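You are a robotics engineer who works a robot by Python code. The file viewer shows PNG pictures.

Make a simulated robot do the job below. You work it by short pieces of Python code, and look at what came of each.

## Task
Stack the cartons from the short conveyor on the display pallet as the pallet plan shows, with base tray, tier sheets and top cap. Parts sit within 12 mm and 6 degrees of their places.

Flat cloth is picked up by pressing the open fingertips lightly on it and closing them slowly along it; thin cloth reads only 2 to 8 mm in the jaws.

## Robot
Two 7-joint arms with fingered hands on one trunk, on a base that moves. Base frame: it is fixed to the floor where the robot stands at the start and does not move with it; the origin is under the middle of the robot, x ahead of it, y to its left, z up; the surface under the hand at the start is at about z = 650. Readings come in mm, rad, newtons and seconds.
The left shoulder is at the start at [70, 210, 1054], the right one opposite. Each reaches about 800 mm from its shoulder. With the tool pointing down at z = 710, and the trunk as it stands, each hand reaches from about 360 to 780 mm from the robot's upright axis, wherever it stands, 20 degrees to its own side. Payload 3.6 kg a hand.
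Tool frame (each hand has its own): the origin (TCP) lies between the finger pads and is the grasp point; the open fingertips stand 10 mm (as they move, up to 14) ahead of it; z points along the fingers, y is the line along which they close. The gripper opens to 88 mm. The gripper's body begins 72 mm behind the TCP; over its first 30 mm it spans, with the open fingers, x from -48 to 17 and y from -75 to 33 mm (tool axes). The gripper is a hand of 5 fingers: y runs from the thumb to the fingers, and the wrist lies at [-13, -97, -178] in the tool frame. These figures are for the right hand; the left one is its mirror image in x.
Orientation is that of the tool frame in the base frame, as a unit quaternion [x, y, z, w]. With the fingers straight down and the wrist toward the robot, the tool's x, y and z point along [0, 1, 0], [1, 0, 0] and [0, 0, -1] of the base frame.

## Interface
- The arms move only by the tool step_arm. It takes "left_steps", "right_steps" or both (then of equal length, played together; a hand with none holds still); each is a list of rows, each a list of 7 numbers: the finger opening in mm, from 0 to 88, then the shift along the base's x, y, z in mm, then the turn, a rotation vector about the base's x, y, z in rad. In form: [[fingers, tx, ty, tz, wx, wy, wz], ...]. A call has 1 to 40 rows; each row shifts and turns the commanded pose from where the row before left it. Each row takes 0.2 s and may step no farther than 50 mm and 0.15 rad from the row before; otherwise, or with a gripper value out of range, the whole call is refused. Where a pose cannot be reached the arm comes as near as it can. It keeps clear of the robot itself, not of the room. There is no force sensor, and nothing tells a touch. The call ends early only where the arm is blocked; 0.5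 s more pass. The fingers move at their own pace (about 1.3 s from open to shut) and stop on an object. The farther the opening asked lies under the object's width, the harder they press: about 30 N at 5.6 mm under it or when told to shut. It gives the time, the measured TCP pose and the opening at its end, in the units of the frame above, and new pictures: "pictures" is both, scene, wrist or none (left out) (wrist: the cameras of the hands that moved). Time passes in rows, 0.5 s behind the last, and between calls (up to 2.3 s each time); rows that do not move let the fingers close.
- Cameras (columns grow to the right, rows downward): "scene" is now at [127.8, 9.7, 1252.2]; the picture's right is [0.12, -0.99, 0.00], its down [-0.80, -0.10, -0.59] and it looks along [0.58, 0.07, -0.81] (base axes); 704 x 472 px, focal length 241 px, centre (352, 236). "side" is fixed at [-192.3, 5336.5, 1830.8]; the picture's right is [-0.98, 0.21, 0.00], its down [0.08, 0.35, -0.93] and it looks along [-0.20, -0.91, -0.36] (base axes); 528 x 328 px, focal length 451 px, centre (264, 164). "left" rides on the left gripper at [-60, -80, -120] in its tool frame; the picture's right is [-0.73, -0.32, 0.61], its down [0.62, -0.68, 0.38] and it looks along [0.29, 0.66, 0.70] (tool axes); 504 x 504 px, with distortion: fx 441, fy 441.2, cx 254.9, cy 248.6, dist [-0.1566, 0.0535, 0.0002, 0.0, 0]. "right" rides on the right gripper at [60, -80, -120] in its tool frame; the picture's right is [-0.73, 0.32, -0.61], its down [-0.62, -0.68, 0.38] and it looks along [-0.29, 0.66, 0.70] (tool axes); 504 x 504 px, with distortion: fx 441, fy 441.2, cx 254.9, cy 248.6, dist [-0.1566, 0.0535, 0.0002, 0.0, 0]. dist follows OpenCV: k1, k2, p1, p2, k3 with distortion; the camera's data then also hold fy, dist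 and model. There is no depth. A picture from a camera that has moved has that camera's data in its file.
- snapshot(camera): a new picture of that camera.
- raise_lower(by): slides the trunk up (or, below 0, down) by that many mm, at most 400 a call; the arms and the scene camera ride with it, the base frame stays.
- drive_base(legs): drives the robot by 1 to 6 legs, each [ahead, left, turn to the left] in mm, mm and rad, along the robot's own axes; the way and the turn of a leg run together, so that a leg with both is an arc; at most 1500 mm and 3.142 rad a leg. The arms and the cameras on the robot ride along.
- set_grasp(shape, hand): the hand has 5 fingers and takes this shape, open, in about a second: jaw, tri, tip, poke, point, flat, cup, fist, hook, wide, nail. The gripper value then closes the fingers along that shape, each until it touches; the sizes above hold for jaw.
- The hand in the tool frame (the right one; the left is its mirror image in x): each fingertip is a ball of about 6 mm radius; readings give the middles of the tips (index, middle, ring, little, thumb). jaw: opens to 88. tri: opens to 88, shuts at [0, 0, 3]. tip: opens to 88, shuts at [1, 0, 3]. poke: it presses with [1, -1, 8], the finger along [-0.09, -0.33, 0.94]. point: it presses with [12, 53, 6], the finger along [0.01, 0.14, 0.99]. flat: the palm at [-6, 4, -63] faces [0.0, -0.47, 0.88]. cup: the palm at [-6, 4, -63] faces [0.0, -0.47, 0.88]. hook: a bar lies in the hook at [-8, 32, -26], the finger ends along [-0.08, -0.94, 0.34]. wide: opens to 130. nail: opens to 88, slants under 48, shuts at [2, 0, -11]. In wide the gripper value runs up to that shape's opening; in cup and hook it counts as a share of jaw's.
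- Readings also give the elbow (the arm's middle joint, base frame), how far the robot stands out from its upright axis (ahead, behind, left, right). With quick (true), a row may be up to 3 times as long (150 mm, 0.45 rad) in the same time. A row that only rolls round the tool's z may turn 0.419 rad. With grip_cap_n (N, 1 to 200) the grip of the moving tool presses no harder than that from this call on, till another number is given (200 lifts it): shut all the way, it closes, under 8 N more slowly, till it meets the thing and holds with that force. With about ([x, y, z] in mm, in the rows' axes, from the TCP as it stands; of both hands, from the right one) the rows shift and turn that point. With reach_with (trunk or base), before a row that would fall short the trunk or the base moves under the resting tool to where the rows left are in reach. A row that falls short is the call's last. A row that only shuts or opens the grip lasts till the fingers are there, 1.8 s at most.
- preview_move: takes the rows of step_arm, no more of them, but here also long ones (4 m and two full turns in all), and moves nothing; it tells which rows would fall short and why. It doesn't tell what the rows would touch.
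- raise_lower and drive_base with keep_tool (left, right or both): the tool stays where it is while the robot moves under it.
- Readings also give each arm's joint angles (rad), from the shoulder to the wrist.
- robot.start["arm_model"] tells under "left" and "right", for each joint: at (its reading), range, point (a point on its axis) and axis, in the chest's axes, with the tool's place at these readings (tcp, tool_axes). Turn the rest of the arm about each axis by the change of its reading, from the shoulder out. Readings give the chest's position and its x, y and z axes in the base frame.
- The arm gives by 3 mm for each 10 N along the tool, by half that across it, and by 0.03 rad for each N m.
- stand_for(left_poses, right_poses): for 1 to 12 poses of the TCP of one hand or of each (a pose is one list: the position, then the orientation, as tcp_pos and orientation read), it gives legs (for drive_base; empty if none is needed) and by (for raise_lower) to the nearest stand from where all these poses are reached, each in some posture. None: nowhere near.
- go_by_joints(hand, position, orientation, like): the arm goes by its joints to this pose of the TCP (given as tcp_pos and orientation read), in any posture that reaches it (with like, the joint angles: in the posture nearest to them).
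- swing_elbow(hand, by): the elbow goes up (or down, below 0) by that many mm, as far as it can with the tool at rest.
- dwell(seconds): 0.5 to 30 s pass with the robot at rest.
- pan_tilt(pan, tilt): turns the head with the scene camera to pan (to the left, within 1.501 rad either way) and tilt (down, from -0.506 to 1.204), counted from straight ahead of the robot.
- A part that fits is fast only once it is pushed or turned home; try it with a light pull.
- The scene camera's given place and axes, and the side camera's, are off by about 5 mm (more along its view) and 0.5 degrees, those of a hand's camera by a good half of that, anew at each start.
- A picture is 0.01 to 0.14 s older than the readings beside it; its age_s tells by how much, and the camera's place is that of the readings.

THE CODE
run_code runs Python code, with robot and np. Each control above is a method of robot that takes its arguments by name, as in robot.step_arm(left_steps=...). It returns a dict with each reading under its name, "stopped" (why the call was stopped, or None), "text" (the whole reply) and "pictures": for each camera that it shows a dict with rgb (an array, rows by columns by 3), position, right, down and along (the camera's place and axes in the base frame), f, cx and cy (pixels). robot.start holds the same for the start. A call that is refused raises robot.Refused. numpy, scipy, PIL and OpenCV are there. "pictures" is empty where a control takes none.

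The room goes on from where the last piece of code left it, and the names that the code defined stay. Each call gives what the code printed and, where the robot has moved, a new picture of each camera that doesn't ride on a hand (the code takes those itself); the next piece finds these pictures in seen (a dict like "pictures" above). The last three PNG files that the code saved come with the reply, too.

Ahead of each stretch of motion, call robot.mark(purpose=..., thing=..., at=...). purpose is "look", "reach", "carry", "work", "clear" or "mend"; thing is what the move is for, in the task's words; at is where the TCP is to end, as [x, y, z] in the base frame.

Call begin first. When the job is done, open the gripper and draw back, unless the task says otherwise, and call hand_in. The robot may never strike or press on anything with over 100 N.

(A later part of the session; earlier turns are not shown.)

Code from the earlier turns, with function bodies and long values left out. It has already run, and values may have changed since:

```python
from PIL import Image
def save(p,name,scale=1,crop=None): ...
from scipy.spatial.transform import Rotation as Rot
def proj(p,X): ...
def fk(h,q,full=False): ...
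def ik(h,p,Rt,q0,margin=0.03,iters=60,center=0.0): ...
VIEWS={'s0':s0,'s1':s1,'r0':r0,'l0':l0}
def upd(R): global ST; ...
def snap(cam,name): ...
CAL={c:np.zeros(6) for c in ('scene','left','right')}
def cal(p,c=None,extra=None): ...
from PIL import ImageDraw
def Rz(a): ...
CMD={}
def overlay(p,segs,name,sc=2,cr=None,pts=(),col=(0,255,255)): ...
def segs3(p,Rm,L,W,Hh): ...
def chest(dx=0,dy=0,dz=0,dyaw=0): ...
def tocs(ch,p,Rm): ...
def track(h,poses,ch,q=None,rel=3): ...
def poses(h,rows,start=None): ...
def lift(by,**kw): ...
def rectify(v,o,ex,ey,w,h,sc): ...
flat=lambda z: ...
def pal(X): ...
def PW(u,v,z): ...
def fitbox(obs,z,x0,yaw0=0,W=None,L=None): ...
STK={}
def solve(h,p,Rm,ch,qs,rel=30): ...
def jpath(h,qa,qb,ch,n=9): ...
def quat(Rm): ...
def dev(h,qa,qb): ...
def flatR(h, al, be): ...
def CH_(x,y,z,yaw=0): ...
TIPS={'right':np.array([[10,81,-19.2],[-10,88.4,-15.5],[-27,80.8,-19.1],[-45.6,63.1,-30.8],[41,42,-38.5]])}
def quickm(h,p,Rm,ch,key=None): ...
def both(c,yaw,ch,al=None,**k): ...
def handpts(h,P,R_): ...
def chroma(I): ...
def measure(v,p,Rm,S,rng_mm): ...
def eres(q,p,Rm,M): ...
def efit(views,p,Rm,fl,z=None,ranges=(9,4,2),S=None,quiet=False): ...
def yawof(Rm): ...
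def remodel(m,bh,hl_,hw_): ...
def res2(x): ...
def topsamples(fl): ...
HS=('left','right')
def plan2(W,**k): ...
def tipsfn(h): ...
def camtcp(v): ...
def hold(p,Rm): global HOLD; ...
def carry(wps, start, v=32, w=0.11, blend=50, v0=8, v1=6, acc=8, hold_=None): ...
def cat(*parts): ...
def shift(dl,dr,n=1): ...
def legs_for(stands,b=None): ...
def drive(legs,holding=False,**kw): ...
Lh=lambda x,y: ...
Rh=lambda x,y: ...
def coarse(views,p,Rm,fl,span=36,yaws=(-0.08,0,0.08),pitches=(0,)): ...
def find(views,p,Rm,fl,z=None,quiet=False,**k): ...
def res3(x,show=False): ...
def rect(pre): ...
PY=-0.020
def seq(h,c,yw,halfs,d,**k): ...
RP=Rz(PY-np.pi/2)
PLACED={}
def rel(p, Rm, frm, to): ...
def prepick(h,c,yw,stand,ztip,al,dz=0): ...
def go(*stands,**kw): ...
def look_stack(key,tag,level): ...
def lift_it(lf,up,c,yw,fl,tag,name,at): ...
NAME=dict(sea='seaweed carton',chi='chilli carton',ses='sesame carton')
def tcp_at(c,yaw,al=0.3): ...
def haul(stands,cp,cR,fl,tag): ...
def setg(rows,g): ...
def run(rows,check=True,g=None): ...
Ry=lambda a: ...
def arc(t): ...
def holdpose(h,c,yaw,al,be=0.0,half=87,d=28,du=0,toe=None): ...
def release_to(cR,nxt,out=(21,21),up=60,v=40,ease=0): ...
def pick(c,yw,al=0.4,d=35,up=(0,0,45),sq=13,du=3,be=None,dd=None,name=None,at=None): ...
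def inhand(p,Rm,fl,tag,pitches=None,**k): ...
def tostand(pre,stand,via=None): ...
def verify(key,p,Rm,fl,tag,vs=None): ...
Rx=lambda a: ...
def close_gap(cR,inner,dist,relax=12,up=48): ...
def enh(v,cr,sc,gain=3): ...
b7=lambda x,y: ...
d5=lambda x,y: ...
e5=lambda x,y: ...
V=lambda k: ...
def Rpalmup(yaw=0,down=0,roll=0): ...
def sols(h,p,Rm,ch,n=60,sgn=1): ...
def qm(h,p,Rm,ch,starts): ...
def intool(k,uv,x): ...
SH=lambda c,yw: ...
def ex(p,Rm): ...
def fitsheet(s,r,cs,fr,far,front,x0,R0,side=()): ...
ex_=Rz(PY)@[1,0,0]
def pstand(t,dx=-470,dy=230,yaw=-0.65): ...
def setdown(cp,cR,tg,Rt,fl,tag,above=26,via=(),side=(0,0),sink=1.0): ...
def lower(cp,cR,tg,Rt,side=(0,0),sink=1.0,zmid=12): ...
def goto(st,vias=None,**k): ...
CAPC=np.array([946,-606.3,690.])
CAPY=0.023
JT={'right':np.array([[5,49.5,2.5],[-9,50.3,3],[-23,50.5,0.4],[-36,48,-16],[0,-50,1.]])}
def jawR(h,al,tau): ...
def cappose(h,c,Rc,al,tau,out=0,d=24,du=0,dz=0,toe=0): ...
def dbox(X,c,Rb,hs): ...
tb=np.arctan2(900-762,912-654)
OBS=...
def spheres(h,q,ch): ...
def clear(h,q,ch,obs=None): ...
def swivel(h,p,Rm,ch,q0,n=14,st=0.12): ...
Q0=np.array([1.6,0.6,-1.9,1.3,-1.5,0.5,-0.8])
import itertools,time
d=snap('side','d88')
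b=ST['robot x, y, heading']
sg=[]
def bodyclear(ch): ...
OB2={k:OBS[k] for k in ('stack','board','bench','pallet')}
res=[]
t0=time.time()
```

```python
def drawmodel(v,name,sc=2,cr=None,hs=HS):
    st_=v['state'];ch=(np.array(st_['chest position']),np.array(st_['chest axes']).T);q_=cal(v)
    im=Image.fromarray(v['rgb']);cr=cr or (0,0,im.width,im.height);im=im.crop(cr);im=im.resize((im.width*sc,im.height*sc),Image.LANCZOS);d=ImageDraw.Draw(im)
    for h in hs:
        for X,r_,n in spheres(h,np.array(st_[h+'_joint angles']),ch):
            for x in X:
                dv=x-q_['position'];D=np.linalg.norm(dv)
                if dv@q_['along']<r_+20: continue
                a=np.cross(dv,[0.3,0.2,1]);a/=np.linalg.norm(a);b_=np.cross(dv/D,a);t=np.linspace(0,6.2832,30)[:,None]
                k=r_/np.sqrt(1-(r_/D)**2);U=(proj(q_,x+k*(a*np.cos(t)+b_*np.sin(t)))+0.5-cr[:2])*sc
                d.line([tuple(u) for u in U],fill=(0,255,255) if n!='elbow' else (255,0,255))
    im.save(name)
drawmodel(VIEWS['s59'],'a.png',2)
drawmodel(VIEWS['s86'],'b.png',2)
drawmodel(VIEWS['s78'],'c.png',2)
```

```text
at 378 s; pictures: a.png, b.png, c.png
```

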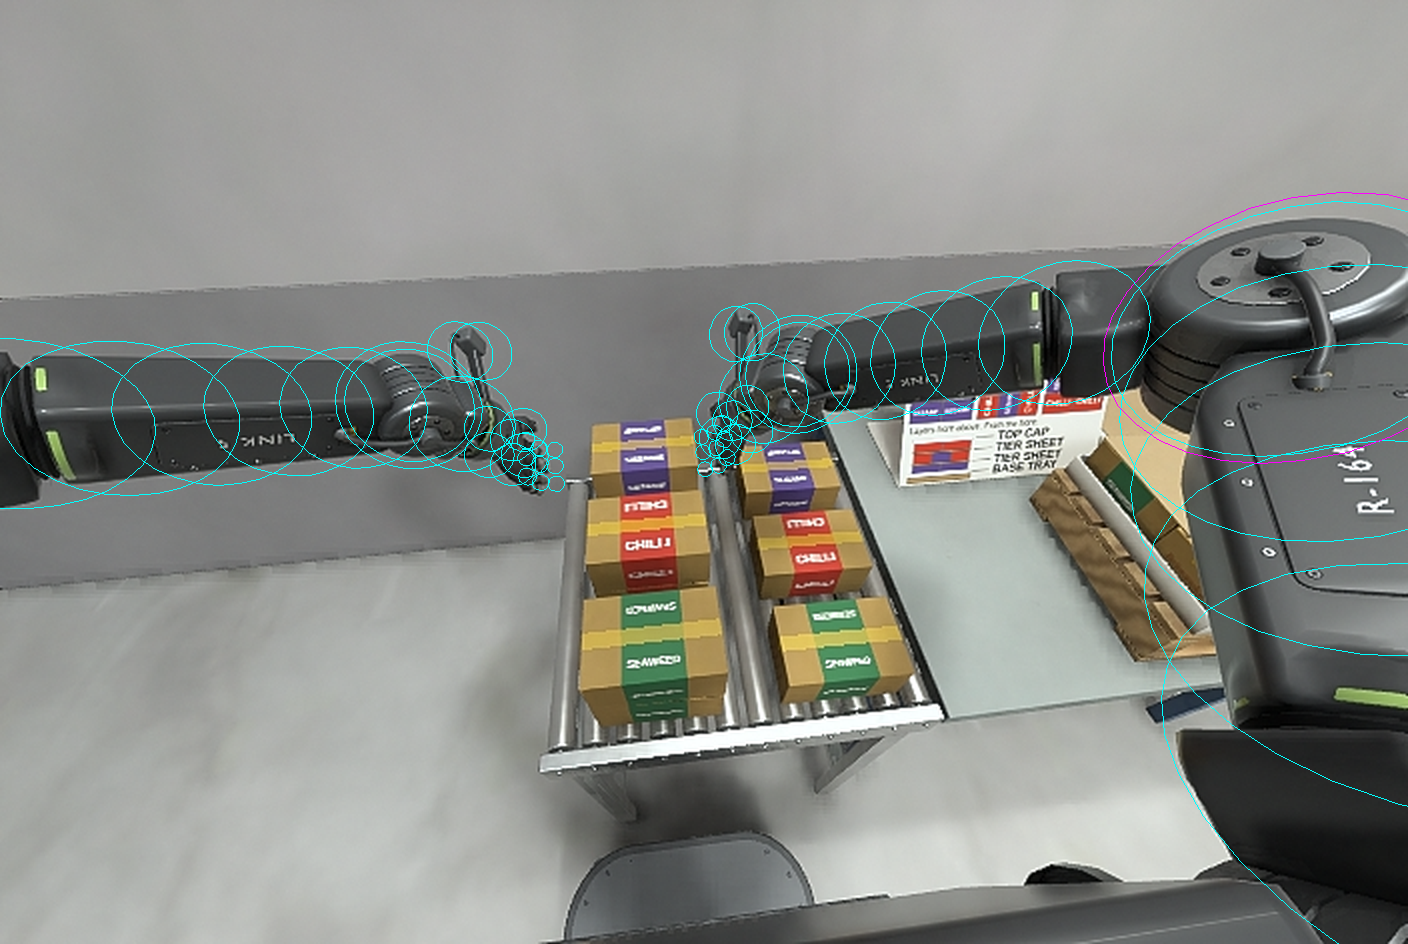

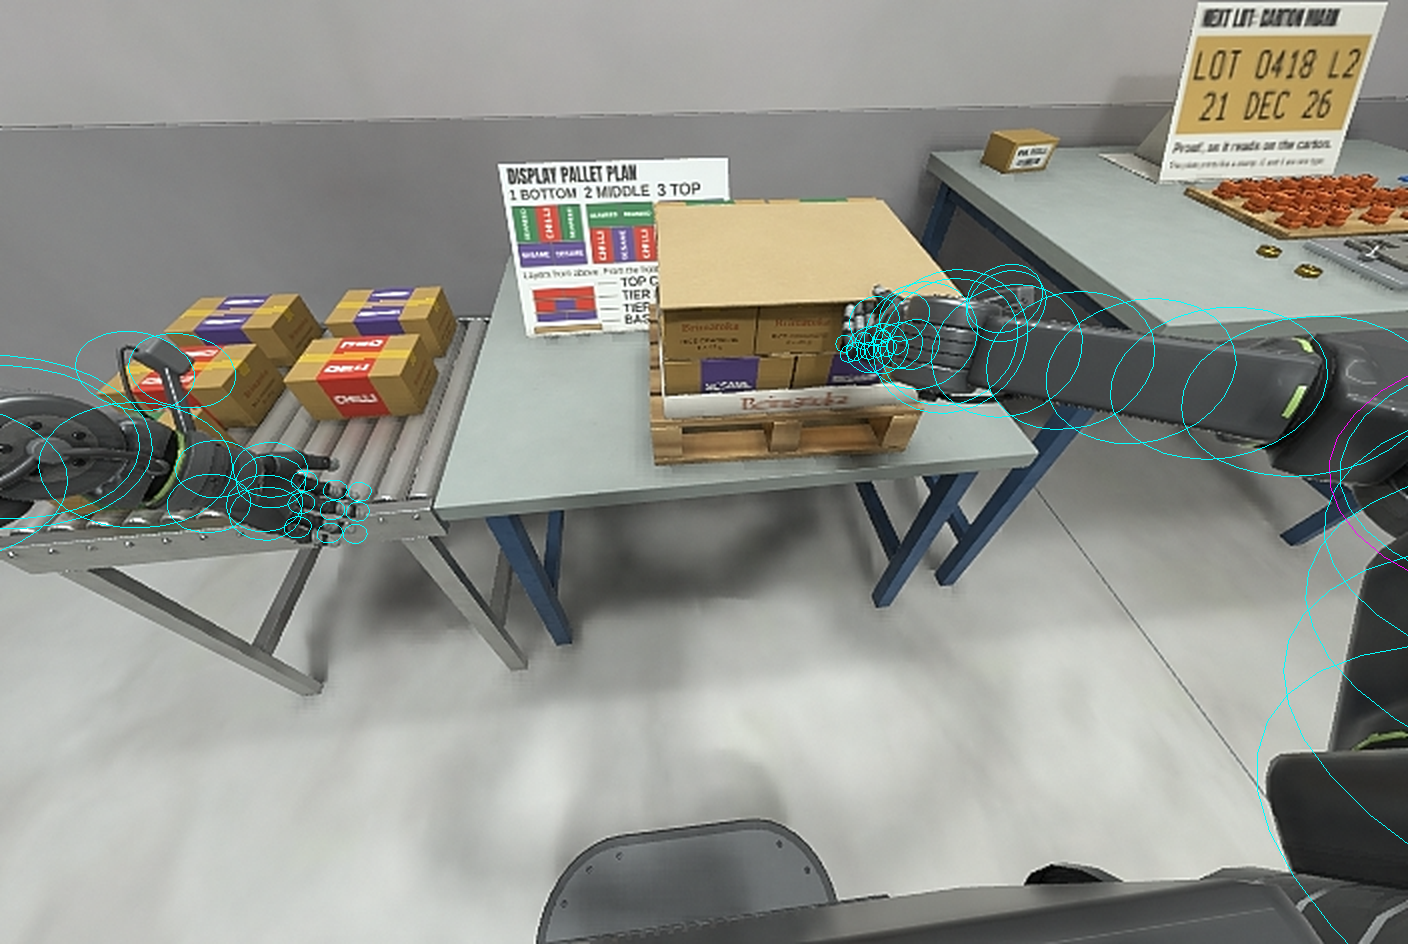

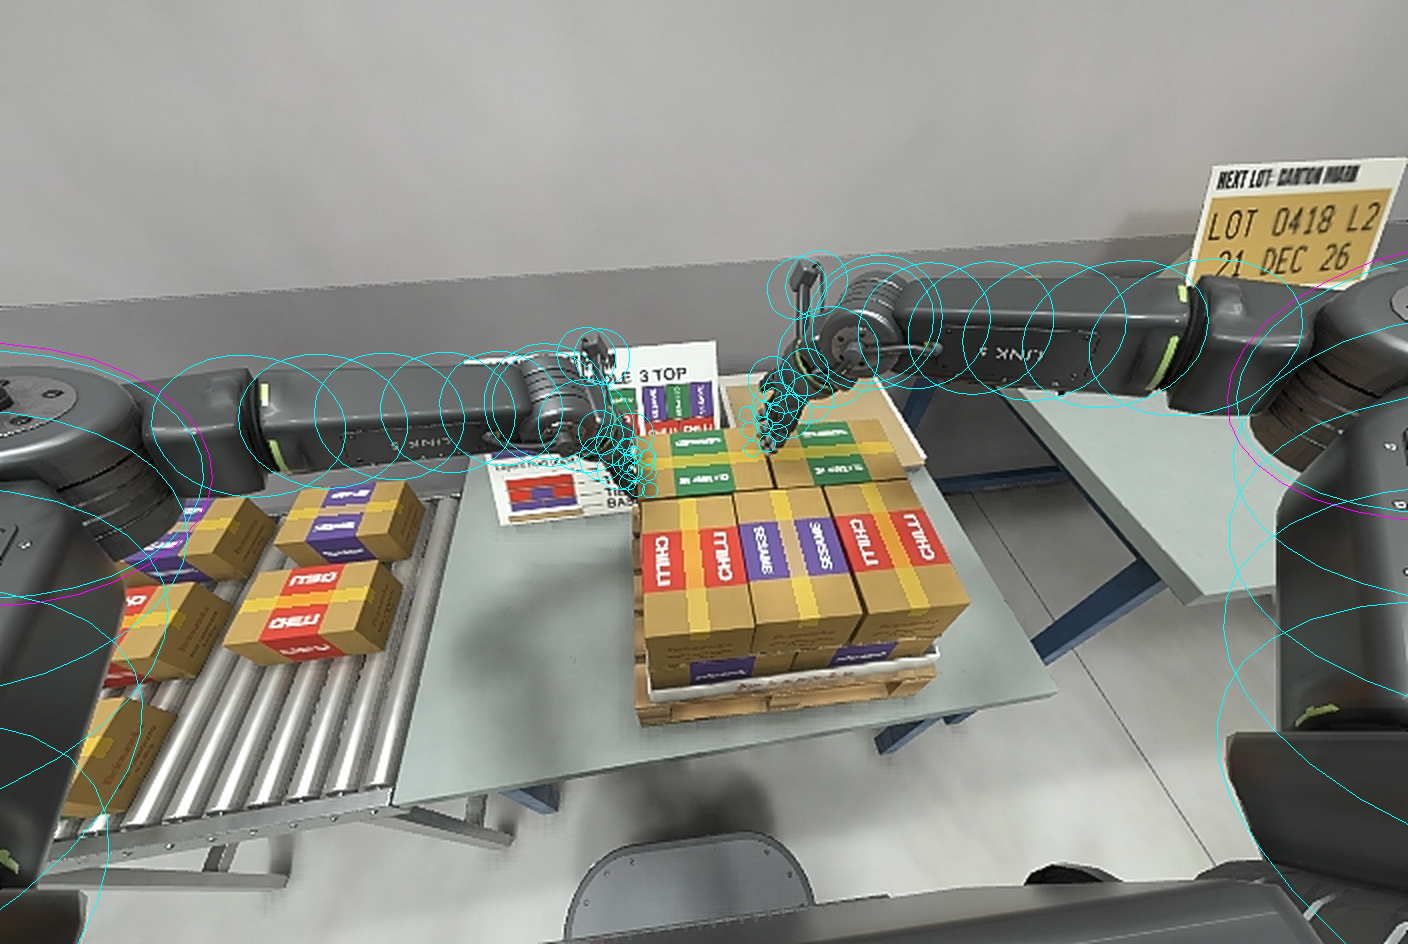

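```python
c=np.array([757,273,736.2]);yw=0.022
for z in (1100,1130,1160):
    print('sesR',z,[(al,both(c,yw,CH_(40,270,z),al,d=35)) for al in (0.4,0.45,0.5)],both(c+[-200,80,200],yw,CH_(40,270,z),0.45,d=35))
for z in (1160,1200,1230):
    print('seaL',z,both([421,527,736],yw,CH_(-40,430,z),0.4,d=35),'chiR',both([591,270,736],yw,CH_(35,230,z),0.4,d=35),both([591,270,736],yw,CH_(35,150,z),0.4,d=35))
t=PW(58.5,-117.3,1009)
for z in (1230,1260,1290,1320):
    st=pstand(t);print(z,st,both(t,PY-np.pi/2,CH_(st[0],st[1],z,st[2]),0.45,d=35),both(t+[0,0,105],PY-np.pi/2,CH_(st[0],st[1],z,st[2]),0.45,d=35))
for v_ in (-117.3,0,117.3):
    t=PW(58.5,v_,1009)
    for k in [(-470,230,-0.65),(-490,200,-0.6),(-490,170,-0.65),(-500,150,-0.6)]:
        st=pstand(t,*k);print(v_,k,round(legs_for([st],(st[0],st[1]-1,st[2]))[1]),both(t,PY-np.pi/2,CH_(st[0],st[1],1300,st[2]),0.45,d=35))
```

```text
sesR 1100 [(0.4, [0.58, 0.48]), (0.45, [0.63, 0.6]), (0.5, [0.69, 0.65])] [0.35, 0.41]
sesR 1130 [(0.4, [0.4, -1.0]), (0.45, [0.56, 0.44]), (0.5, [0.63, 0.57])] [0.38, 0.41]
sesR 1160 [(0.4, [-1.0, -1.0]), (0.45, [-1.0, -1.0]), (0.5, [0.47, 0.27])] [0.41, 0.42]
seaL 1160 [0.56, 0.32] chiR [0.7, 0.67] [0.73, 0.61]
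seaL 1200 [0.52, 0.26] chiR [0.73, 0.65] [0.8, 0.59]
seaL 1230 [0.51, 0.23] chiR [0.74, 0.66] [0.85, 0.6]
1230 (125.84245678686693, -296.74646278354953, -0.65) [0.22, 0.24] [0.15, 0.29]
1260 (125.84245678686693, -296.74646278354953, -0.65) [0.23, 0.22] [0.18, 0.28]
1290 (125.84245678686693, -296.74646278354953, -0.65) [0.24, 0.21] [0.19, 0.26]
1320 (125.84245678686693, -296.74646278354953, -0.65) [0.24, 0.21] [0.21, 0.24]
-117.3 (-470, 230, -0.65) 223 [0.23, 0.21]
-117.3 (-490, 200, -0.6) 259 [0.23, 0.17]
-117.3 (-490, 170, -0.65) 250 [0.23, 0.08]
-117.3 (-500, 150, -0.6) 240 [0.21, 0.06]
0 (-470, 230, -0.65) 128 [0.23, 0.21]
0 (-490, 200, -0.6) 160 [0.23, 0.17]
0 (-490, 170, -0.65) 188 [0.23, 0.08]
0 (-500, 150, -0.6) 207 [0.21, 0.06]
117.3 (-470, 230, -0.65) 34 [0.23, 0.21]
117.3 (-490, 200, -0.6) 64 [0.23, 0.17]
117.3 (-490, 170, -0.65) 93 [0.23, 0.08]
117.3 (-500, 150, -0.6) 109 [0.21, 0.06]
at 378 s; pictures: none, as the robot has not moved
```

```python
stand=(38,270,0);c=np.array([757,273,736.2]);yw=0.022
nx={h:prepick(h,c+[-240,0,0],yw,stand,720,0.45) for h in HS}
p0=CMD['right']['p'].copy()
W={'right':[(p0-55*ex_,CMD['right']['R']),nx['right']],'left':[nx['left']]}
rows=plan2(W,v=42,blend=30)
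for h in HS:
    t=track(h,poses(h,rows[h]),chest());print(h,nx[h][0].round(),t[:2],t[2][-1].round(2))
robot.mark(purpose="clear",thing="tier sheet",at=[float(x) for x in nx['right'][0]])
run(rows)
robot.mark(purpose="reach",thing="sesame carton",at=[float(x) for x in tcp_at(c,yw,0.45)])
upd(robot.set_grasp(shape='flat',hand='right'))
lift(1120-ST['chest position'][2])
s=snap('scene','s89')
overlay(s,segs3(PW(0,0,924),Rz(PY),348,288,3),'a.png',4,(280,80,560,280))
b=ST['robot x, y, heading']
for h in HS: print(h,(CMD[h]['p']+TIPS[h]@CMD[h]['R'].T).round().tolist(),(CMD[h]['p']+CMD[h]['R']@[0,-97,-178]).round())
OB3=dict(OB2);OB3['stack']=(PW(0,0,832),Rz(PY),np.array([147,177,93.]))
for t in np.linspace(0,1,9):
    ch=CH_(b[0]+t*(stand[0]-b[0]),b[1]+t*(stand[1]-b[1]),1120);print(round(t,2),clear('right',np.array(ST['right_joint angles']),ch,OB3))
```

```text
left [ 204. -148.  788.] (np.float64(0.0), np.float64(0.29)) [ 1.45  0.94 -1.71  2.22 -2.14  0.91 -0.19]
right [ 207. -268.  788.] (np.float64(0.0), np.float64(0.26)) [ 1.65  0.89 -1.93  2.19 -2.09  0.78 -0.18]
left at [ 200.3 -147.3  787.3] err [-3.9  0.7 -0.5] [ 0.001 -0.001  0.   ] open 80.6 q [ 1.53  0.93 -1.82  2.23 -2.17  0.86 -0.12] rows 16
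right at [ 206.1 -268.2  790.2] err [-1.2  0.3  2.4] [0.    0.003 0.003] open 21.5 q [ 1.87  0.82 -2.2   2.19 -2.13  0.62 -0.03] rows 16
chest [-259.2, -211.9, 1119.9]
left [[236.0, -92.0, 841.0], [222.0, -92.0, 825.0], [202.0, -93.0, 825.0], [177.0, -93.0, 836.0], [240.0, -89.0, 887.0]] [ 124.  -41. 1045.]
right [[242.0, -322.0, 842.0], [228.0, -322.0, 826.0], [209.0, -322.0, 826.0], [183.0, -324.0, 837.0], [247.0, -324.0, 888.0]] [ 134. -380. 1047.]
0.0 (158.0, 'fing', 'stack')
0.12 (122.0, 'fing', 'stack')
0.25 (93.0, 'fing', 'stack')
0.38 (94.0, 'palm', 'stack')
0.5 (118.0, 'palm', 'stack')
0.62 (152.0, 'j7', 'stack')
0.75 (165.0, 'fore', 'stack')
0.88 (183.0, 'fore', 'stack')
1.0 (197.0, 'elbow', 'stack')
at 385 s; pictures: scene, side, a.png
```

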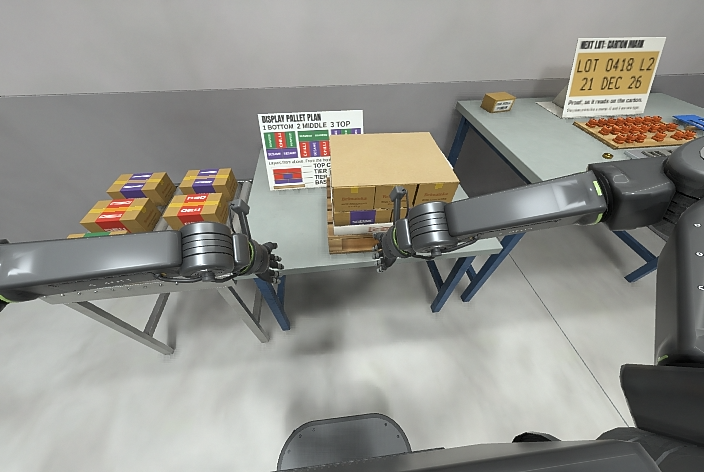

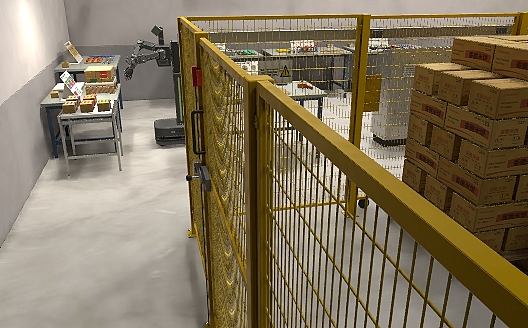

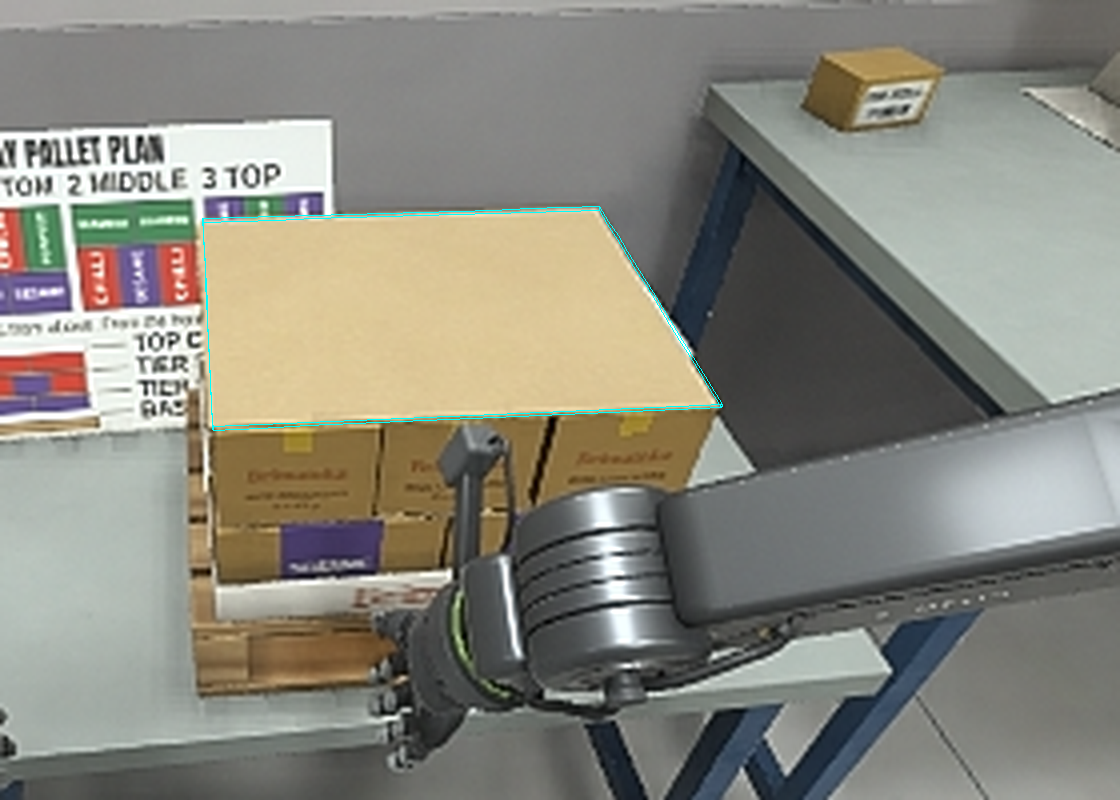

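```python
goto(stand)
c,yw=look_stack('sesR','90',1)
for k in 'lr': overlay(VIEWS[k+'90'],segs3(c,Rz(yw),172,113,85),k+'.png',1)
```

```text
clearance 67
base [43.8, 275.1, -0.009] t 388.5
  fit n [91, 76, 79] median res 0.76
sesR [757.2 274.4 735. ] [ 0.006 -0.007 -0.001] vs [ 0.2  1.5 -1.2]
at 389 s; pictures: scene, side, l.png, r.png
```

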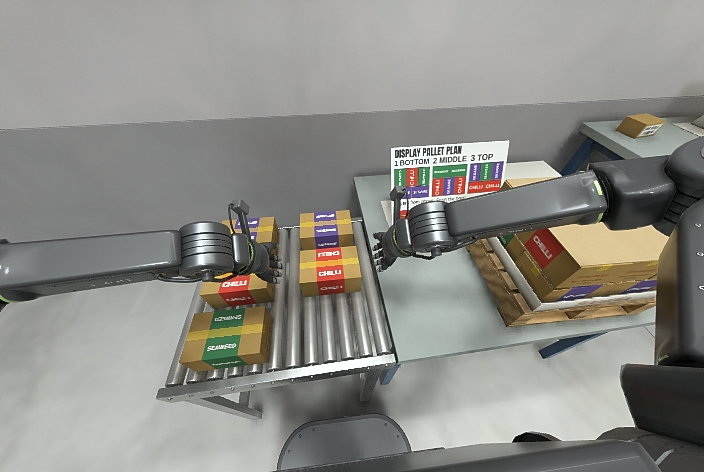

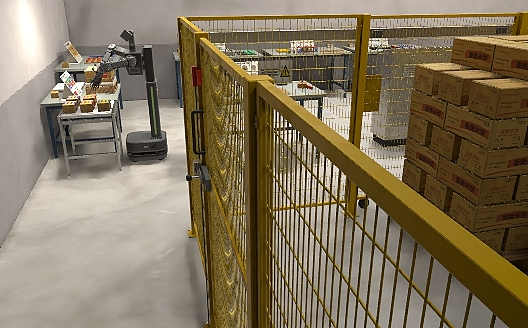

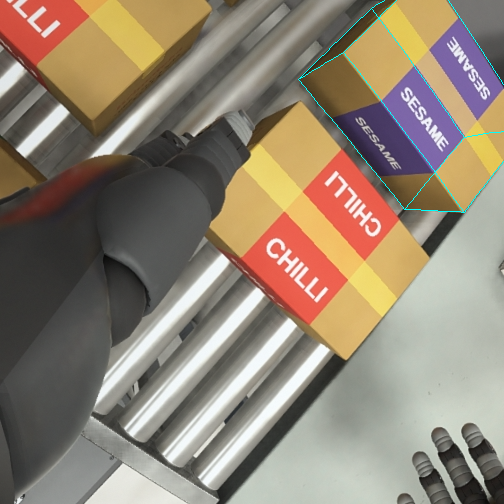

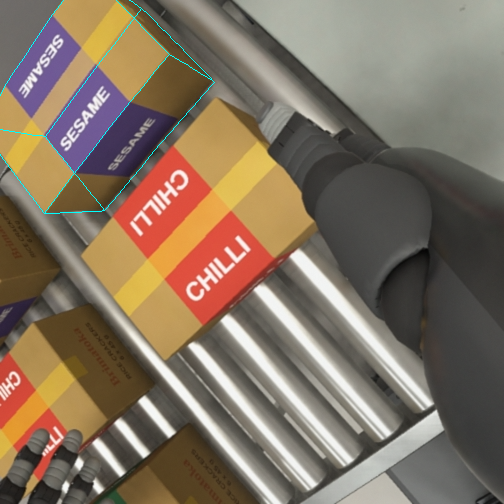

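```python
def lifth(by,cp):
    z0=ST['chest position'][2];R=upd(robot.raise_lower(by=by))
    if R['stopped']: raise RuntimeError(R['text'])
    for h in HS: CMD[h]['p']=CMD[h]['p']+[0,0,by]
    print('chest',R['chest position'],R['chest position'][2]-z0);return cp+[0,0,by]
c[2]=736;yw=0.01
tg=PW(58.5,-117,1009);st=pstand(tg)
up=np.array([-200,100,200.])
b=ST['robot x, y, heading'];print(rel(c+up,Rz(yw),b,st)[0],tg)
cp,cR=pick(c,yw,0.45,35,up,name=NAME['ses'],at=tcp_at(tg,PY-np.pi/2,0.45))
cp=lifth(116,cp)
T_=goto(st,holding=True);cp,cR=T_(cp,cR)
cp,cR=inhand(cp,cR,'ses','91');hold(cp,cR)
assert cp[2]>1035 and abs(Rot.from_matrix(cR).as_euler('ZYX')[1])<0.08
cp,cR=setdown(cp,cR,tg,RP,'ses','92',above=26)
cp,cR=lower(cp,cR,tg,RP,sink=1.5)
cp,cR=inhand(cp,cR,'ses','93');print(pal(cp))
```

```text
[ 596.679 -523.869  936.   ] [ 595.848 -526.447 1009.   ]
left at [746.1 302.4 768.7] err [ 1.2  4.9 -0.1] [0.023 0.002 0.008] open 0.0 q [ 1.24  0.22 -1.66  0.7  -1.44  0.65 -1.26] rows 14
right at [749.6 245.6 767.3] err [ 4.3 -5.4 -1.5] [-0.021  0.001 -0.006] open 0.0 q [ 1.27  0.13 -1.79  0.57 -1.19  0.64 -1.43] rows 14
left at [545.3 404.6 967.3] err [ 0.4  7.1 -1.5] [0.033 0.004 0.006] open 0.0 q [ 1.76  1.1  -1.79  2.14 -1.72  0.92 -0.54] rows 13
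right at [546.3 344.3 966.5] err [ 1.  -6.7 -2.3] [-0.038  0.002 -0.005] open 0.0 q [ 2.05  0.33 -2.1   1.94 -1.78  0.67  0.08] rows 13
chest [48.3, 274.3, 1236.0] 118.70000000000005
via (np.float64(677.8201158140928), (10, 60, -0.3))
clearance 60
base [124.6, -298.4, -0.664] t 402.1
t 402.1 carton [ 594.5 -531.5 1049.5] ypr [-0.643  0.036  0.02 ] vs expected [ 2.2  0.8 -2.5] n [68, 68]
  left [[22, 89, -17], [10, 89, -34], [-10, 88, -35], [-36, 88, -25]]
  right [[24, -88, -13], [11, -89, -31], [-10, -88, -33], [-36, -88, -24]]
left at [ 630.1 -510.1 1068.7] err [12.   2.2 -0.7] [ 0.003 -0.032  0.019] open 80.7 q [ 1.56  0.84 -1.61  1.44 -1.    1.24 -2.1 ] rows 12
right at [ 568.8 -508.  1068.5] err [-2.8  3.3 -1.8] [-0.003  0.042  0.002] open 0.1 q [ 1.92 -0.11 -1.91  1.76 -1.83  1.44  1.15] rows 12
t 405.2 carton [ 594.9 -522.7 1033.2] ypr [-1.583 -0.005 -0.019] vs expected [-0.9  3.8 -1.8] n [69, 70]
  left [[22, 91, -10], [10, 91, -29], [-9, 91, -29], [-37, 90, -20]]
  right [[23, -90, -14], [11, -89, -31], [-10, -90, -32], [-36, -89, -23]]
off [-1.   3.8 24.2] [-0.019 -0.005  0.007]
left at [ 629.6 -515.3 1044. ] err [11.2  1.1 -0.2] [-0.001 -0.029  0.023] open 0.0 q [ 1.52  0.83 -1.64  1.43 -1.02  1.19 -2.13] rows 4
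right at [ 569.  -512.2 1042. ] err [-2.9  2.9 -2.3] [ 0.     0.041 -0.002] open 80.5 q [ 1.85 -0.11 -1.95  1.77 -1.92  1.42  1.2 ] rows 4
t 406.7 carton [ 597.8 -527.9 1009.6] ypr [-1.601  0.004 -0.003] vs expected [ 2.  -1.5  0.6] n [67, 72]
  left [[23, 90, -12], [11, 91, -29], [-10, 91, -30], [-36, 90, -20]]
  right [[23, -89, -16], [10, -90, -31], [-10, -90, -33], [-35, -89, -23]]
[  60.516 -118.437  268.598]
at 407 s; pictures: scene, side
```

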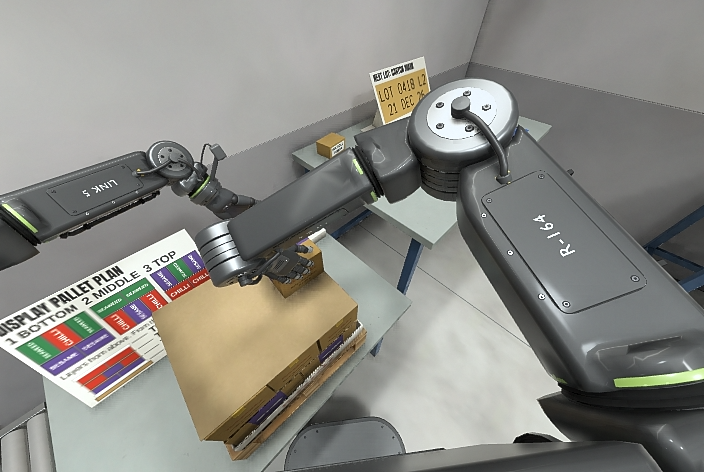

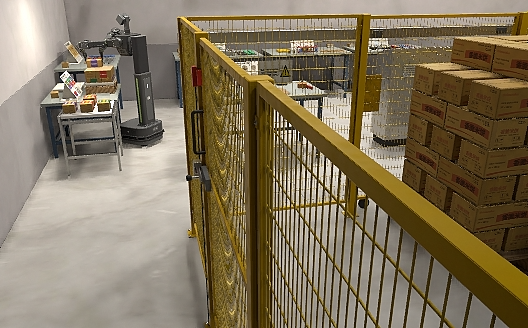

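```python
c,yw=STK['seaL'];c=np.array([c[0],c[1],736.2])
stand=(-75,400,0)
print(both(c,yw,CH_(stand[0],stand[1],1236),0.4,d=35))
nx={h:prepick(h,c+[10,0,0],yw,stand,1045,0.4) for h in HS}
robot.mark(purpose="clear",thing="sesame carton",at=[float(x) for x in nx['right'][0]])
release_to(cR,nx,out=(22,22),ease=2,up=70)
verify('L3R',cp,cR,'ses','94')
s=VIEWS['s94'];overlay(s,segs3(PW(0,0,924),Rz(PY),348,288,3)+segs3(PLACED['L3R'][0],PLACED['L3R'][1],172,113,85),'a.png',4,(130,200,410,470))
robot.mark(purpose="reach",thing="seaweed carton",at=[float(x) for x in tcp_at(c,yw,0.4)])
goto(stand)
c,yw=look_stack('seaL','95',1)
```

```text
[0.77, 0.34]
left at [ 632.8 -456.6 1114.7] err [1.6 0.8 0.9] [-0.004 -0.001  0.003] open 80.7 q [ 1.87  1.24 -1.81  2.08 -1.46  0.98 -0.8 ] rows 13
right at [ 561.  -553.  1112.4] err [ 1.9  1.  -1.4] [-0.001 -0.002  0.003] open 80.5 q [ 1.97  0.44 -1.92  1.93 -1.67  0.8  -0.09] rows 13
L3R ses [  60.7 -117.8] yaw -0.011
via (np.float64(802.0370753124464), (25, 60, -0.3))
clearance 56
base [-82.2, 386.0, 0.002] t 415.0
  fit n [92, 40, 62] median res 0.69
seaL [420.4 527.9 735.5] [ 0.001 -0.    -0.015] vs [-0.3  1.  -0.7]
at 415 s; pictures: scene, side, a.png
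```

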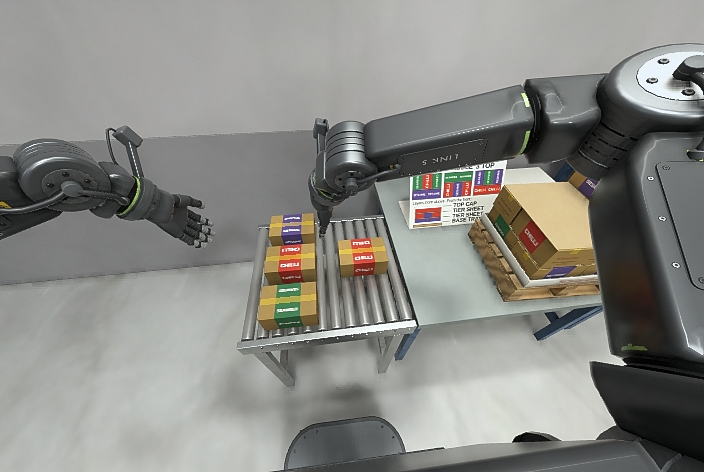

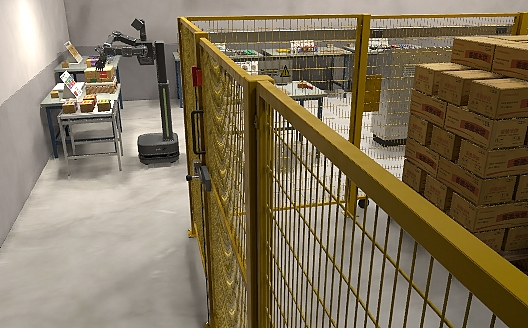

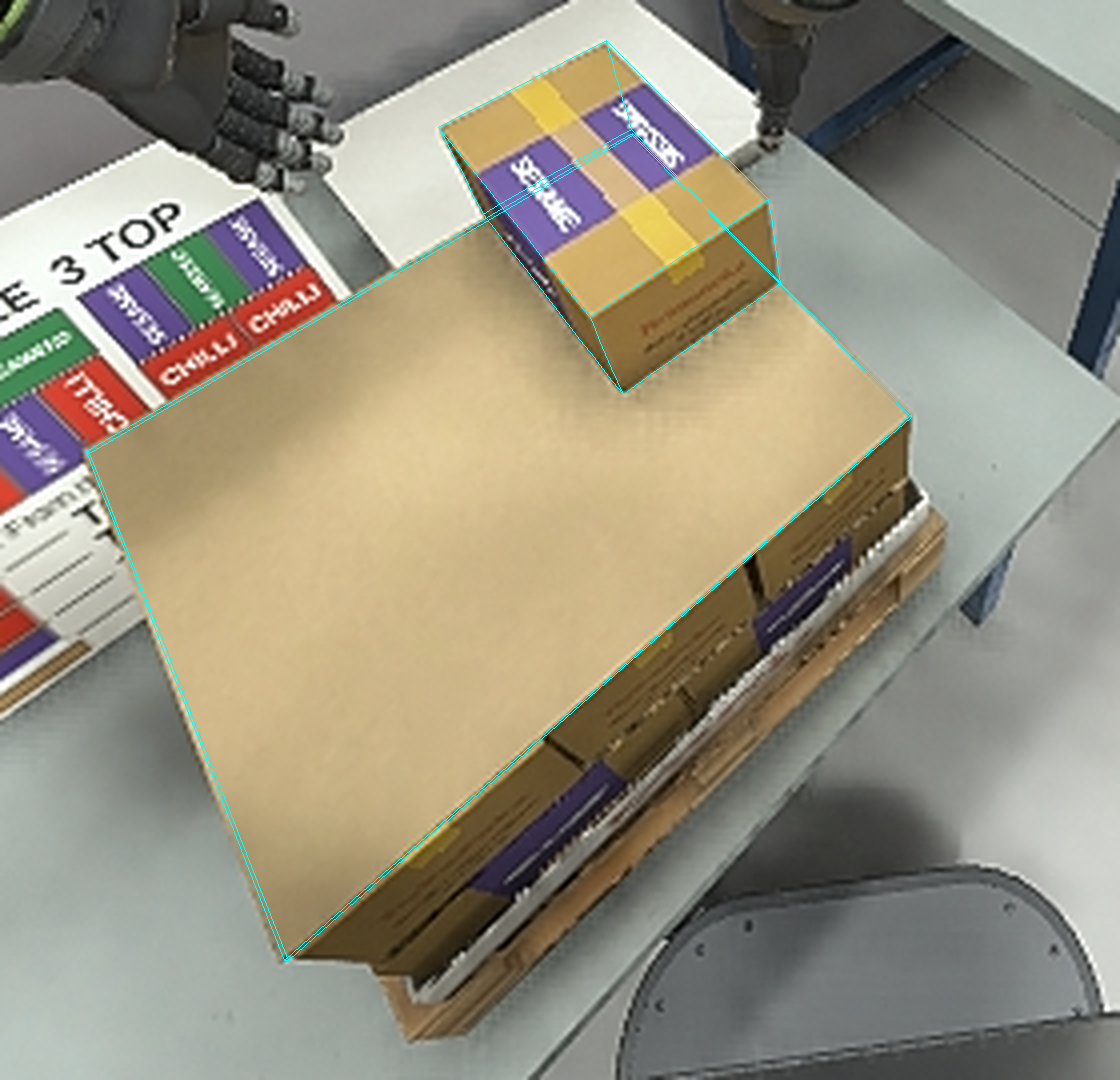

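```python
c[2]=736;yw=0.008
tg=PW(59,-1,1009);st=pstand(tg)
up=np.array([-38,30,314.])
b=ST['robot x, y, heading'];print(pal(rel(c+up,Rz(yw),b,st)[0]),both(c+up,yw,CH_(b[0],b[1],1236,b[2]),0.4,d=35))
cp,cR=pick(c,yw,0.4,35,up,name=NAME['sea'],at=tcp_at(tg,PY-np.pi/2,0.4))
T_=goto(st,holding=True);cp,cR=T_(cp,cR)
cp,cR=inhand(cp,cR,'sea','96');hold(cp,cR);print(pal(cp))
```

```text
[ 60.961  83.786 309.   ] [0.32, 0.4]
left at [412.3 558.1 768.9] err [ 1.4  7.  -0.9] [0.021 0.002 0.005] open 0.1 q [ 1.08  0.87 -1.94  1.55 -2.09  0.29 -0.64] rows 15
right at [412.  501.  768.4] err [ 0.8 -3.6 -1.4] [-0.025 -0.003 -0.003] open 0.0 q [ 1.12  0.13 -2.01  1.29 -2.48  0.57  0.12] rows 15
left at [ 372.4  589.5 1083.4] err [-0.5  8.4 -0.4] [0.029 0.003 0.009] open 0.1 q [ 1.7   1.37 -1.7   2.22 -1.58  0.99 -0.78] rows 12
right at [ 375.8  530.1 1082.2] err [ 2.6 -4.5 -1.6] [-0.033 -0.001 -0.008] open 80.6 q [ 1.72  0.23 -1.72  1.92 -1.94  1.07  0.17] rows 12
via (np.float64(693.4356012761948), (10, 60, -0.3))
clearance 60
base [125.2, -182.9, -0.66] t 426.4
t 426.4 carton [ 599.  -331.2 1048.1] ypr [-0.646  0.     0.021] vs expected [ 1.6  1.6 -1.9] n [70, 70]
  left [[23, 91, -16], [10, 91, -33], [-10, 90, -33], [-37, 89, -19]]
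  right [[22, -88, -18], [8, -88, -33], [-13, -89, -33], [-39, -88, -20]]
[ 57.697  78.242 307.13 ]
at 426 s; pictures: scene, side
```

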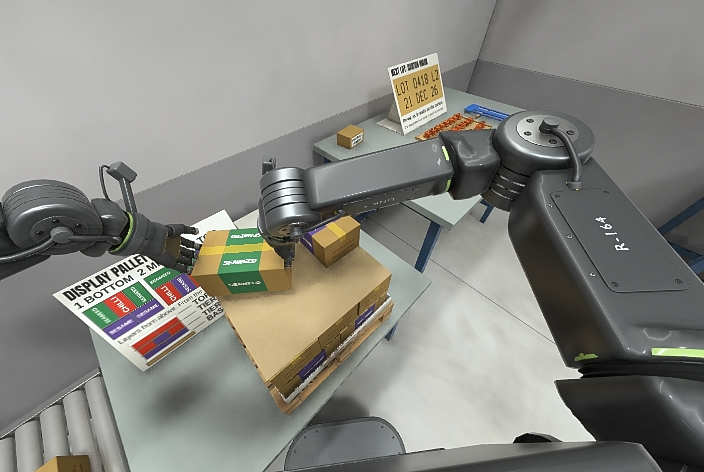

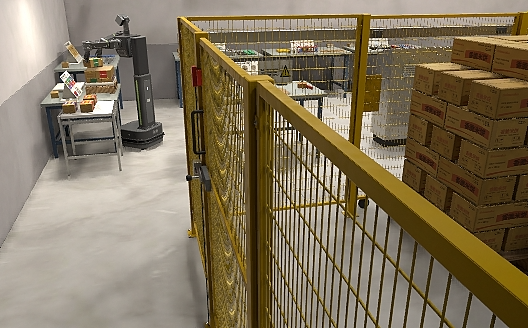

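```python
cp,cR=setdown(cp,cR,tg,RP,'sea','97',above=26,side=(0,13))
cp,cR=lower(cp,cR,tg,RP,side=(0,3),sink=1.5)
cp,cR=inhand(cp,cR,'sea','98');print(pal(cp))
```

```text
left at [ 629.8 -384.  1070.6] err [8.9 4.4 0.4] [-0.003 -0.033  0.011] open 80.7 q [ 1.57  0.81 -1.66  1.4  -1.01  1.29 -2.09] rows 12
right at [ 569.5 -381.2 1069.5] err [-4.9  5.9 -1.7] [0.002 0.033 0.002] open 80.6 q [ 1.83 -0.07 -1.87  1.77 -1.88  1.43  1.17] rows 12
t 429.5 carton [ 598.3 -393.3 1033.9] ypr [-1.591 -0.005 -0.006] vs expected [-0.6  4.1 -1.1] n [66, 73]
  left [[23, 91, -16], [9, 90, -33], [-12, 90, -33], [-37, 90, -19]]
  right [[21, -91, -14], [8, -91, -30], [-12, -91, -30], [-38, -89, -17]]
off [-0.7  4.1 24.9] [-0.006 -0.005 -0.001]
left at [ 631.4 -400.3 1044.7] err [10.3  5.4  0.7] [ 0.001 -0.027  0.013] open 80.7 q [ 1.54  0.75 -1.71  1.33 -1.    1.23 -2.13] rows 5
right at [ 570.7 -398.1 1042.8] err [-3.9  6.3 -1.9] [-0.006  0.036 -0.002] open 0.0 q [ 1.74 -0.03 -1.9   1.77 -1.98  1.42  1.17] rows 5
t 431.2 carton [ 598.3 -409.9 1008.5] ypr [-1.586  0.004  0.005] vs expected [-0.4  0.5 -0.5] n [65, 71]
  left [[22, 91, -17], [9, 90, -33], [-12, 91, -33], [-38, 89, -21]]
  right [[22, -89, -14], [7, -90, -30], [-12, -92, -30], [-38, -89, -19]]
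[ 58.625  -0.46  267.495]
at 431 s; pictures: scene, side
```

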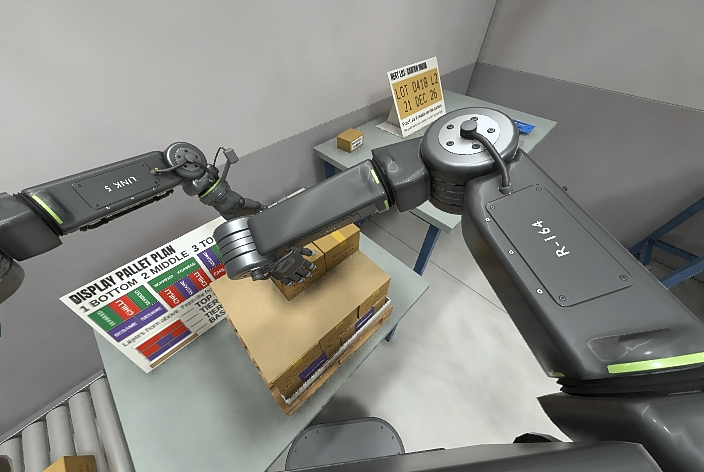

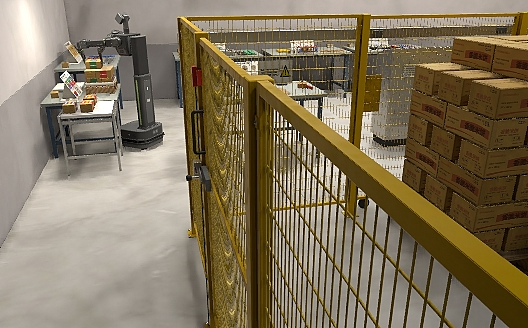

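```python
c,yw=STK['sesL'];c=np.array([c[0],c[1],736.2])
stand=(42,515,0)
nx={h:prepick(h,c+[-170,0,0],yw,stand,1045,0.45) for h in HS}
robot.mark(purpose="clear",thing="seaweed carton",at=[float(x) for x in nx['right'][0]])
release_to(cR,nx,out=(22,22),ease=2,up=70)
verify('L3M',cp,cR,'sea','99')
robot.mark(purpose="reach",thing="sesame carton",at=[float(x) for x in tcp_at(c,yw,0.45)])
goto(stand)
b=ST['robot x, y, heading'];print([(z,both(c,yw,CH_(b[0]+3,b[1],z,b[2]),0.45,d=35)) for z in (1100,1120,1130)])
lift(1115-ST['chest position'][2])
c,yw=look_stack('sesL','100',1)
```

```text
left at [ 590.9 -440.7 1112.8] err [ 1.4  2.2 -0. ] [0.001 0.004 0.   ] open 0.0 q [ 1.99  0.86 -2.04  2.02 -1.64  0.74 -0.42] rows 13
right at [ 517.8 -535.9 1113.5] err [-0.3  4.1  0.7] [ 0.001 -0.002 -0.001] open 80.7 q [ 2.02  0.72 -2.09  1.98 -1.63  0.68 -0.38] rows 13
L3R ses [  60.4 -117.3] yaw -0.012
L3M sea [57.  -0.1] yaw -0.006
via (np.float64(806.4505464264823), (10, 60, -0.3))
clearance 55
base [41.2, 509.9, -0.001] t 439.1
[(1100, [0.64, 0.61]), (1120, [0.66, 0.57]), (1130, [0.68, 0.54])]
chest [45.8, 510.7, 1115.7]
  fit n [91, 92, 92] median res 0.55
sesL [749.5 536.3 737.7] [ 0.005  0.005 -0.   ] vs [-0.4  2.2  1.5]
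at 441 s; pictures: scene, side
```

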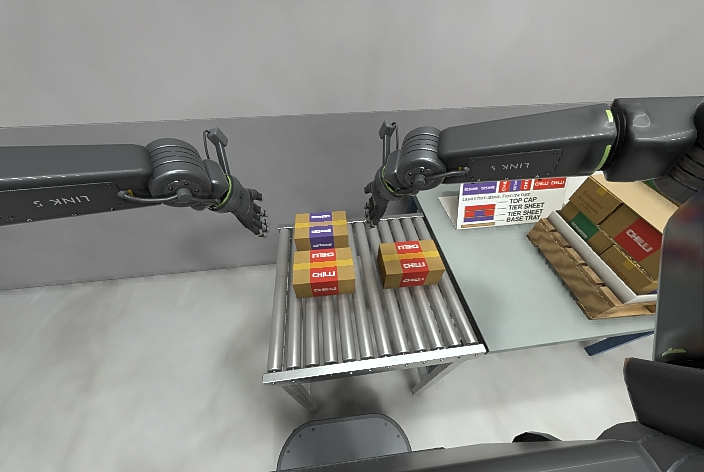

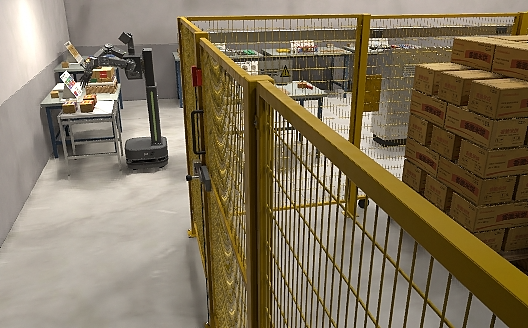

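```python
c[2]=736.5
tg=PW(58.5,116.3,1009);st=pstand(tg,-490,200,-0.6)
up=np.array([-236,155,195.])
b=ST['robot x, y, heading'];print(pal(rel(c+up,Rz(yw),b,st)[0]),both(c+up,yw,CH_(b[0],b[1],1115,b[2]),0.45,d=35),both(tg,PY-np.pi/2,CH_(st[0],st[1],1236,st[2]),0.45,d=35))
cp,cR=pick(c,yw,0.45,35,up,name=NAME['ses'],at=tcp_at(tg,PY-np.pi/2,0.45))
cp=lifth(120,cp)
T_=goto(st,holding=True);cp,cR=T_(cp,cR)
cp,cR=inhand(cp,cR,'ses','101');hold(cp,cR);print(pal(cp))
assert cp[2]>1035 and abs(Rot.from_matrix(cR).as_euler('ZYX')[1])<0.08 and pal(cp)[1]>180
cp,cR=setdown(cp,cR,tg,RP,'ses','102',above=26,side=(0,13))
cp,cR=lower(cp,cR,tg,RP,side=(0,3),sink=1.5)
cp,cR=inhand(cp,cR,'ses','103');print(pal(cp))
```

```text
[ 59.192 199.882 190.5  ] [0.32, 0.4] [0.19, 0.19]
left at [738.1 567.5 766.1] err [ 0.8  8.  -3.2] [0.022 0.004 0.004] open 0.0 q [ 1.31  0.29 -1.83  0.8  -1.28  0.59 -1.29] rows 13
right at [739.9 505.4 766.9] err [ 2.3 -7.6 -2.4] [-0.018 -0.001 -0.002] open 80.7 q [ 1.31  0.16 -1.85  0.7  -1.27  0.59 -1.26] rows 13
left at [501.4 722.7 959.5] err [ 0.1  8.2 -4.8] [0.027 0.004 0.005] open 0.0 q [ 2.    1.39 -2.04  2.22 -1.58  0.89 -0.82] rows 14
right at [502.3 662.4 962.3] err [ 0.7 -5.6 -2. ] [-0.033  0.001 -0.009] open 0.0 q [ 1.99  0.13 -1.98  1.91 -1.88  0.81  0.32] rows 14
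chest [46.1, 514.1, 1235.9] 120.0
via (np.float64(724.9837425324878), (-10, 60, -0.3))
clearance 55
base [118.9, -92.8, -0.589] t 455.1
t 455.1 carton [ 611.1 -201.5 1048.2] ypr [-0.585  0.011 -0.012] vs expected [-1.4  2.3 -3.3] n [69, 72]
  left [[21, 90, -15], [9, 91, -34], [-12, 91, -35], [-38, 89, -23]]
  right [[23, -89, -16], [9, -90, -33], [-11, -90, -35], [-37, -89, -23]]
[ 67.268 208.141 307.213]
left at [ 630.  -264.2 1067.2] err [ 7.4  6.3 -4. ] [ 0.002 -0.029  0.012] open 80.7 q [ 1.73  0.79 -1.87  1.42 -0.86  1.19 -2.21] rows 13
right at [ 566.7 -265.9 1068.6] err [-9.5  3.8 -2.1] [ 0.001  0.033 -0.004] open 0.0 q [ 1.93 -0.11 -1.92  1.79 -1.83  1.44  1.26] rows 13
t 458.4 carton [ 598.2 -278.9 1033.8] ypr [-1.579 -0.     0.003] vs expected [-2.5  1.3 -1.2] n [66, 72]
  left [[21, 91, -14], [9, 91, -31], [-13, 91, -33], [-38, 90, -21]]
  right [[22, -91, -15], [9, -91, -32], [-11, -91, -34], [-37, -89, -22]]
off [-2.6  1.2 24.8] [ 0.003 -0.     0.012]
left at [ 631.8 -280.1 1042.6] err [ 6.7  5.  -2.2] [-0.006 -0.03   0.008] open 0.1 q [ 1.67  0.73 -1.86  1.35 -0.86  1.17 -2.26] rows 4
right at [ 569.4 -280.4 1043.3] err [-9.3  3.3 -1.1] [-0.     0.037 -0.003] open 80.4 q [ 1.88 -0.1  -1.96  1.78 -1.87  1.42  1.28] rows 4
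t 459.9 carton [ 599.2 -292.8 1010.4] ypr [-1.607 -0.002 -0.007] vs expected [-1.3  0.4  1.4] n [65, 71]
  left [[21, 91, -15], [8, 92, -31], [-11, 90, -32], [-37, 91, -22]]
  right [[23, -90, -18], [10, -90, -35], [-10, -88, -36], [-36, -89, -26]]
[ 57.188 116.626 269.412]
at 460 s; pictures: scene, side
```

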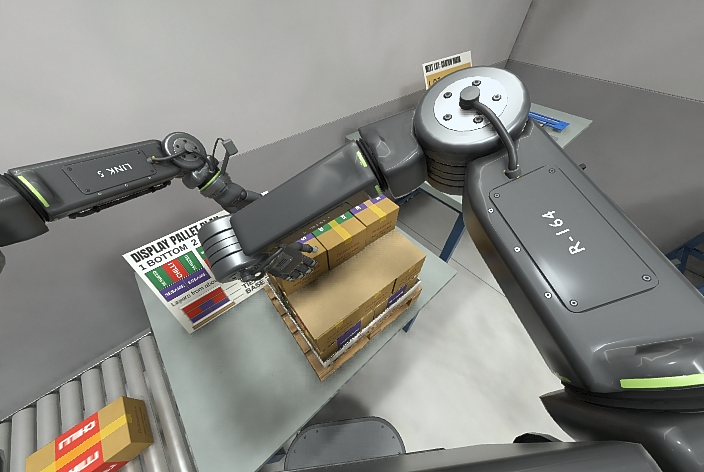

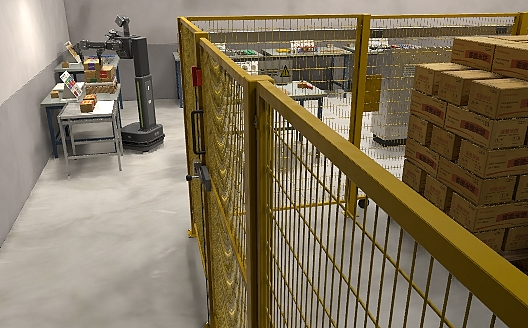

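```python
c,yw=STK['chiR'];c=np.array([c[0],c[1],736.2])
stand=(0,190,0)
print(both(c,yw,CH_(stand[0],stand[1],1236),0.4,d=35))
nx={h:prepick(h,c+[-50,0,0],yw,stand,1045,0.4) for h in HS}
robot.mark(purpose="clear",thing="sesame carton",at=[float(x) for x in nx['right'][0]])
release_to(cR,nx,out=(22,22),ease=2,up=70)
verify('L3L',cp,cR,'ses','104')
robot.mark(purpose="reach",thing="chilli carton",at=[float(x) for x in tcp_at(c,yw,0.4)])
goto(stand)
c,yw=look_stack('chiR','105',1)
b=ST['robot x, y, heading'];print(both(c,yw,CH_(b[0]+3,b[1],1236,b[2]),0.4,d=35))
```

```text
[0.84, 0.62]
left at [ 636.5 -267.3 1110.5] err [-2.8  4.6 -3.3] [-0.003  0.001 -0.005] open 80.5 q [ 2.13  0.97 -2.18  1.97 -1.37  0.74 -0.74] rows 14
right at [ 571.  -371.3 1114.2] err [-3.6  2.3  0.4] [-0.     0.     0.004] open 0.0 q [ 1.96  0.56 -1.96  1.87 -1.56  0.78 -0.33] rows 14
L3R ses [  61. -114.] yaw -0.008
L3M sea [57.5 -0.1] yaw -0.003
L3L ses [ 55.7 114.6] yaw -0.009
via (np.float64(456.8863528212508), (40, -50, -0.3))
clearance 56
base [-0.7, 191.9, 0.003] t 466.6
  fit n [92, 55, 65] median res 0.69
chiR [591.9 270.5 737.4] [ 0.     0.002 -0.017] vs [1.  0.4 1.2]
[0.83, 0.64]
at 467 s; pictures: scene, side
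```

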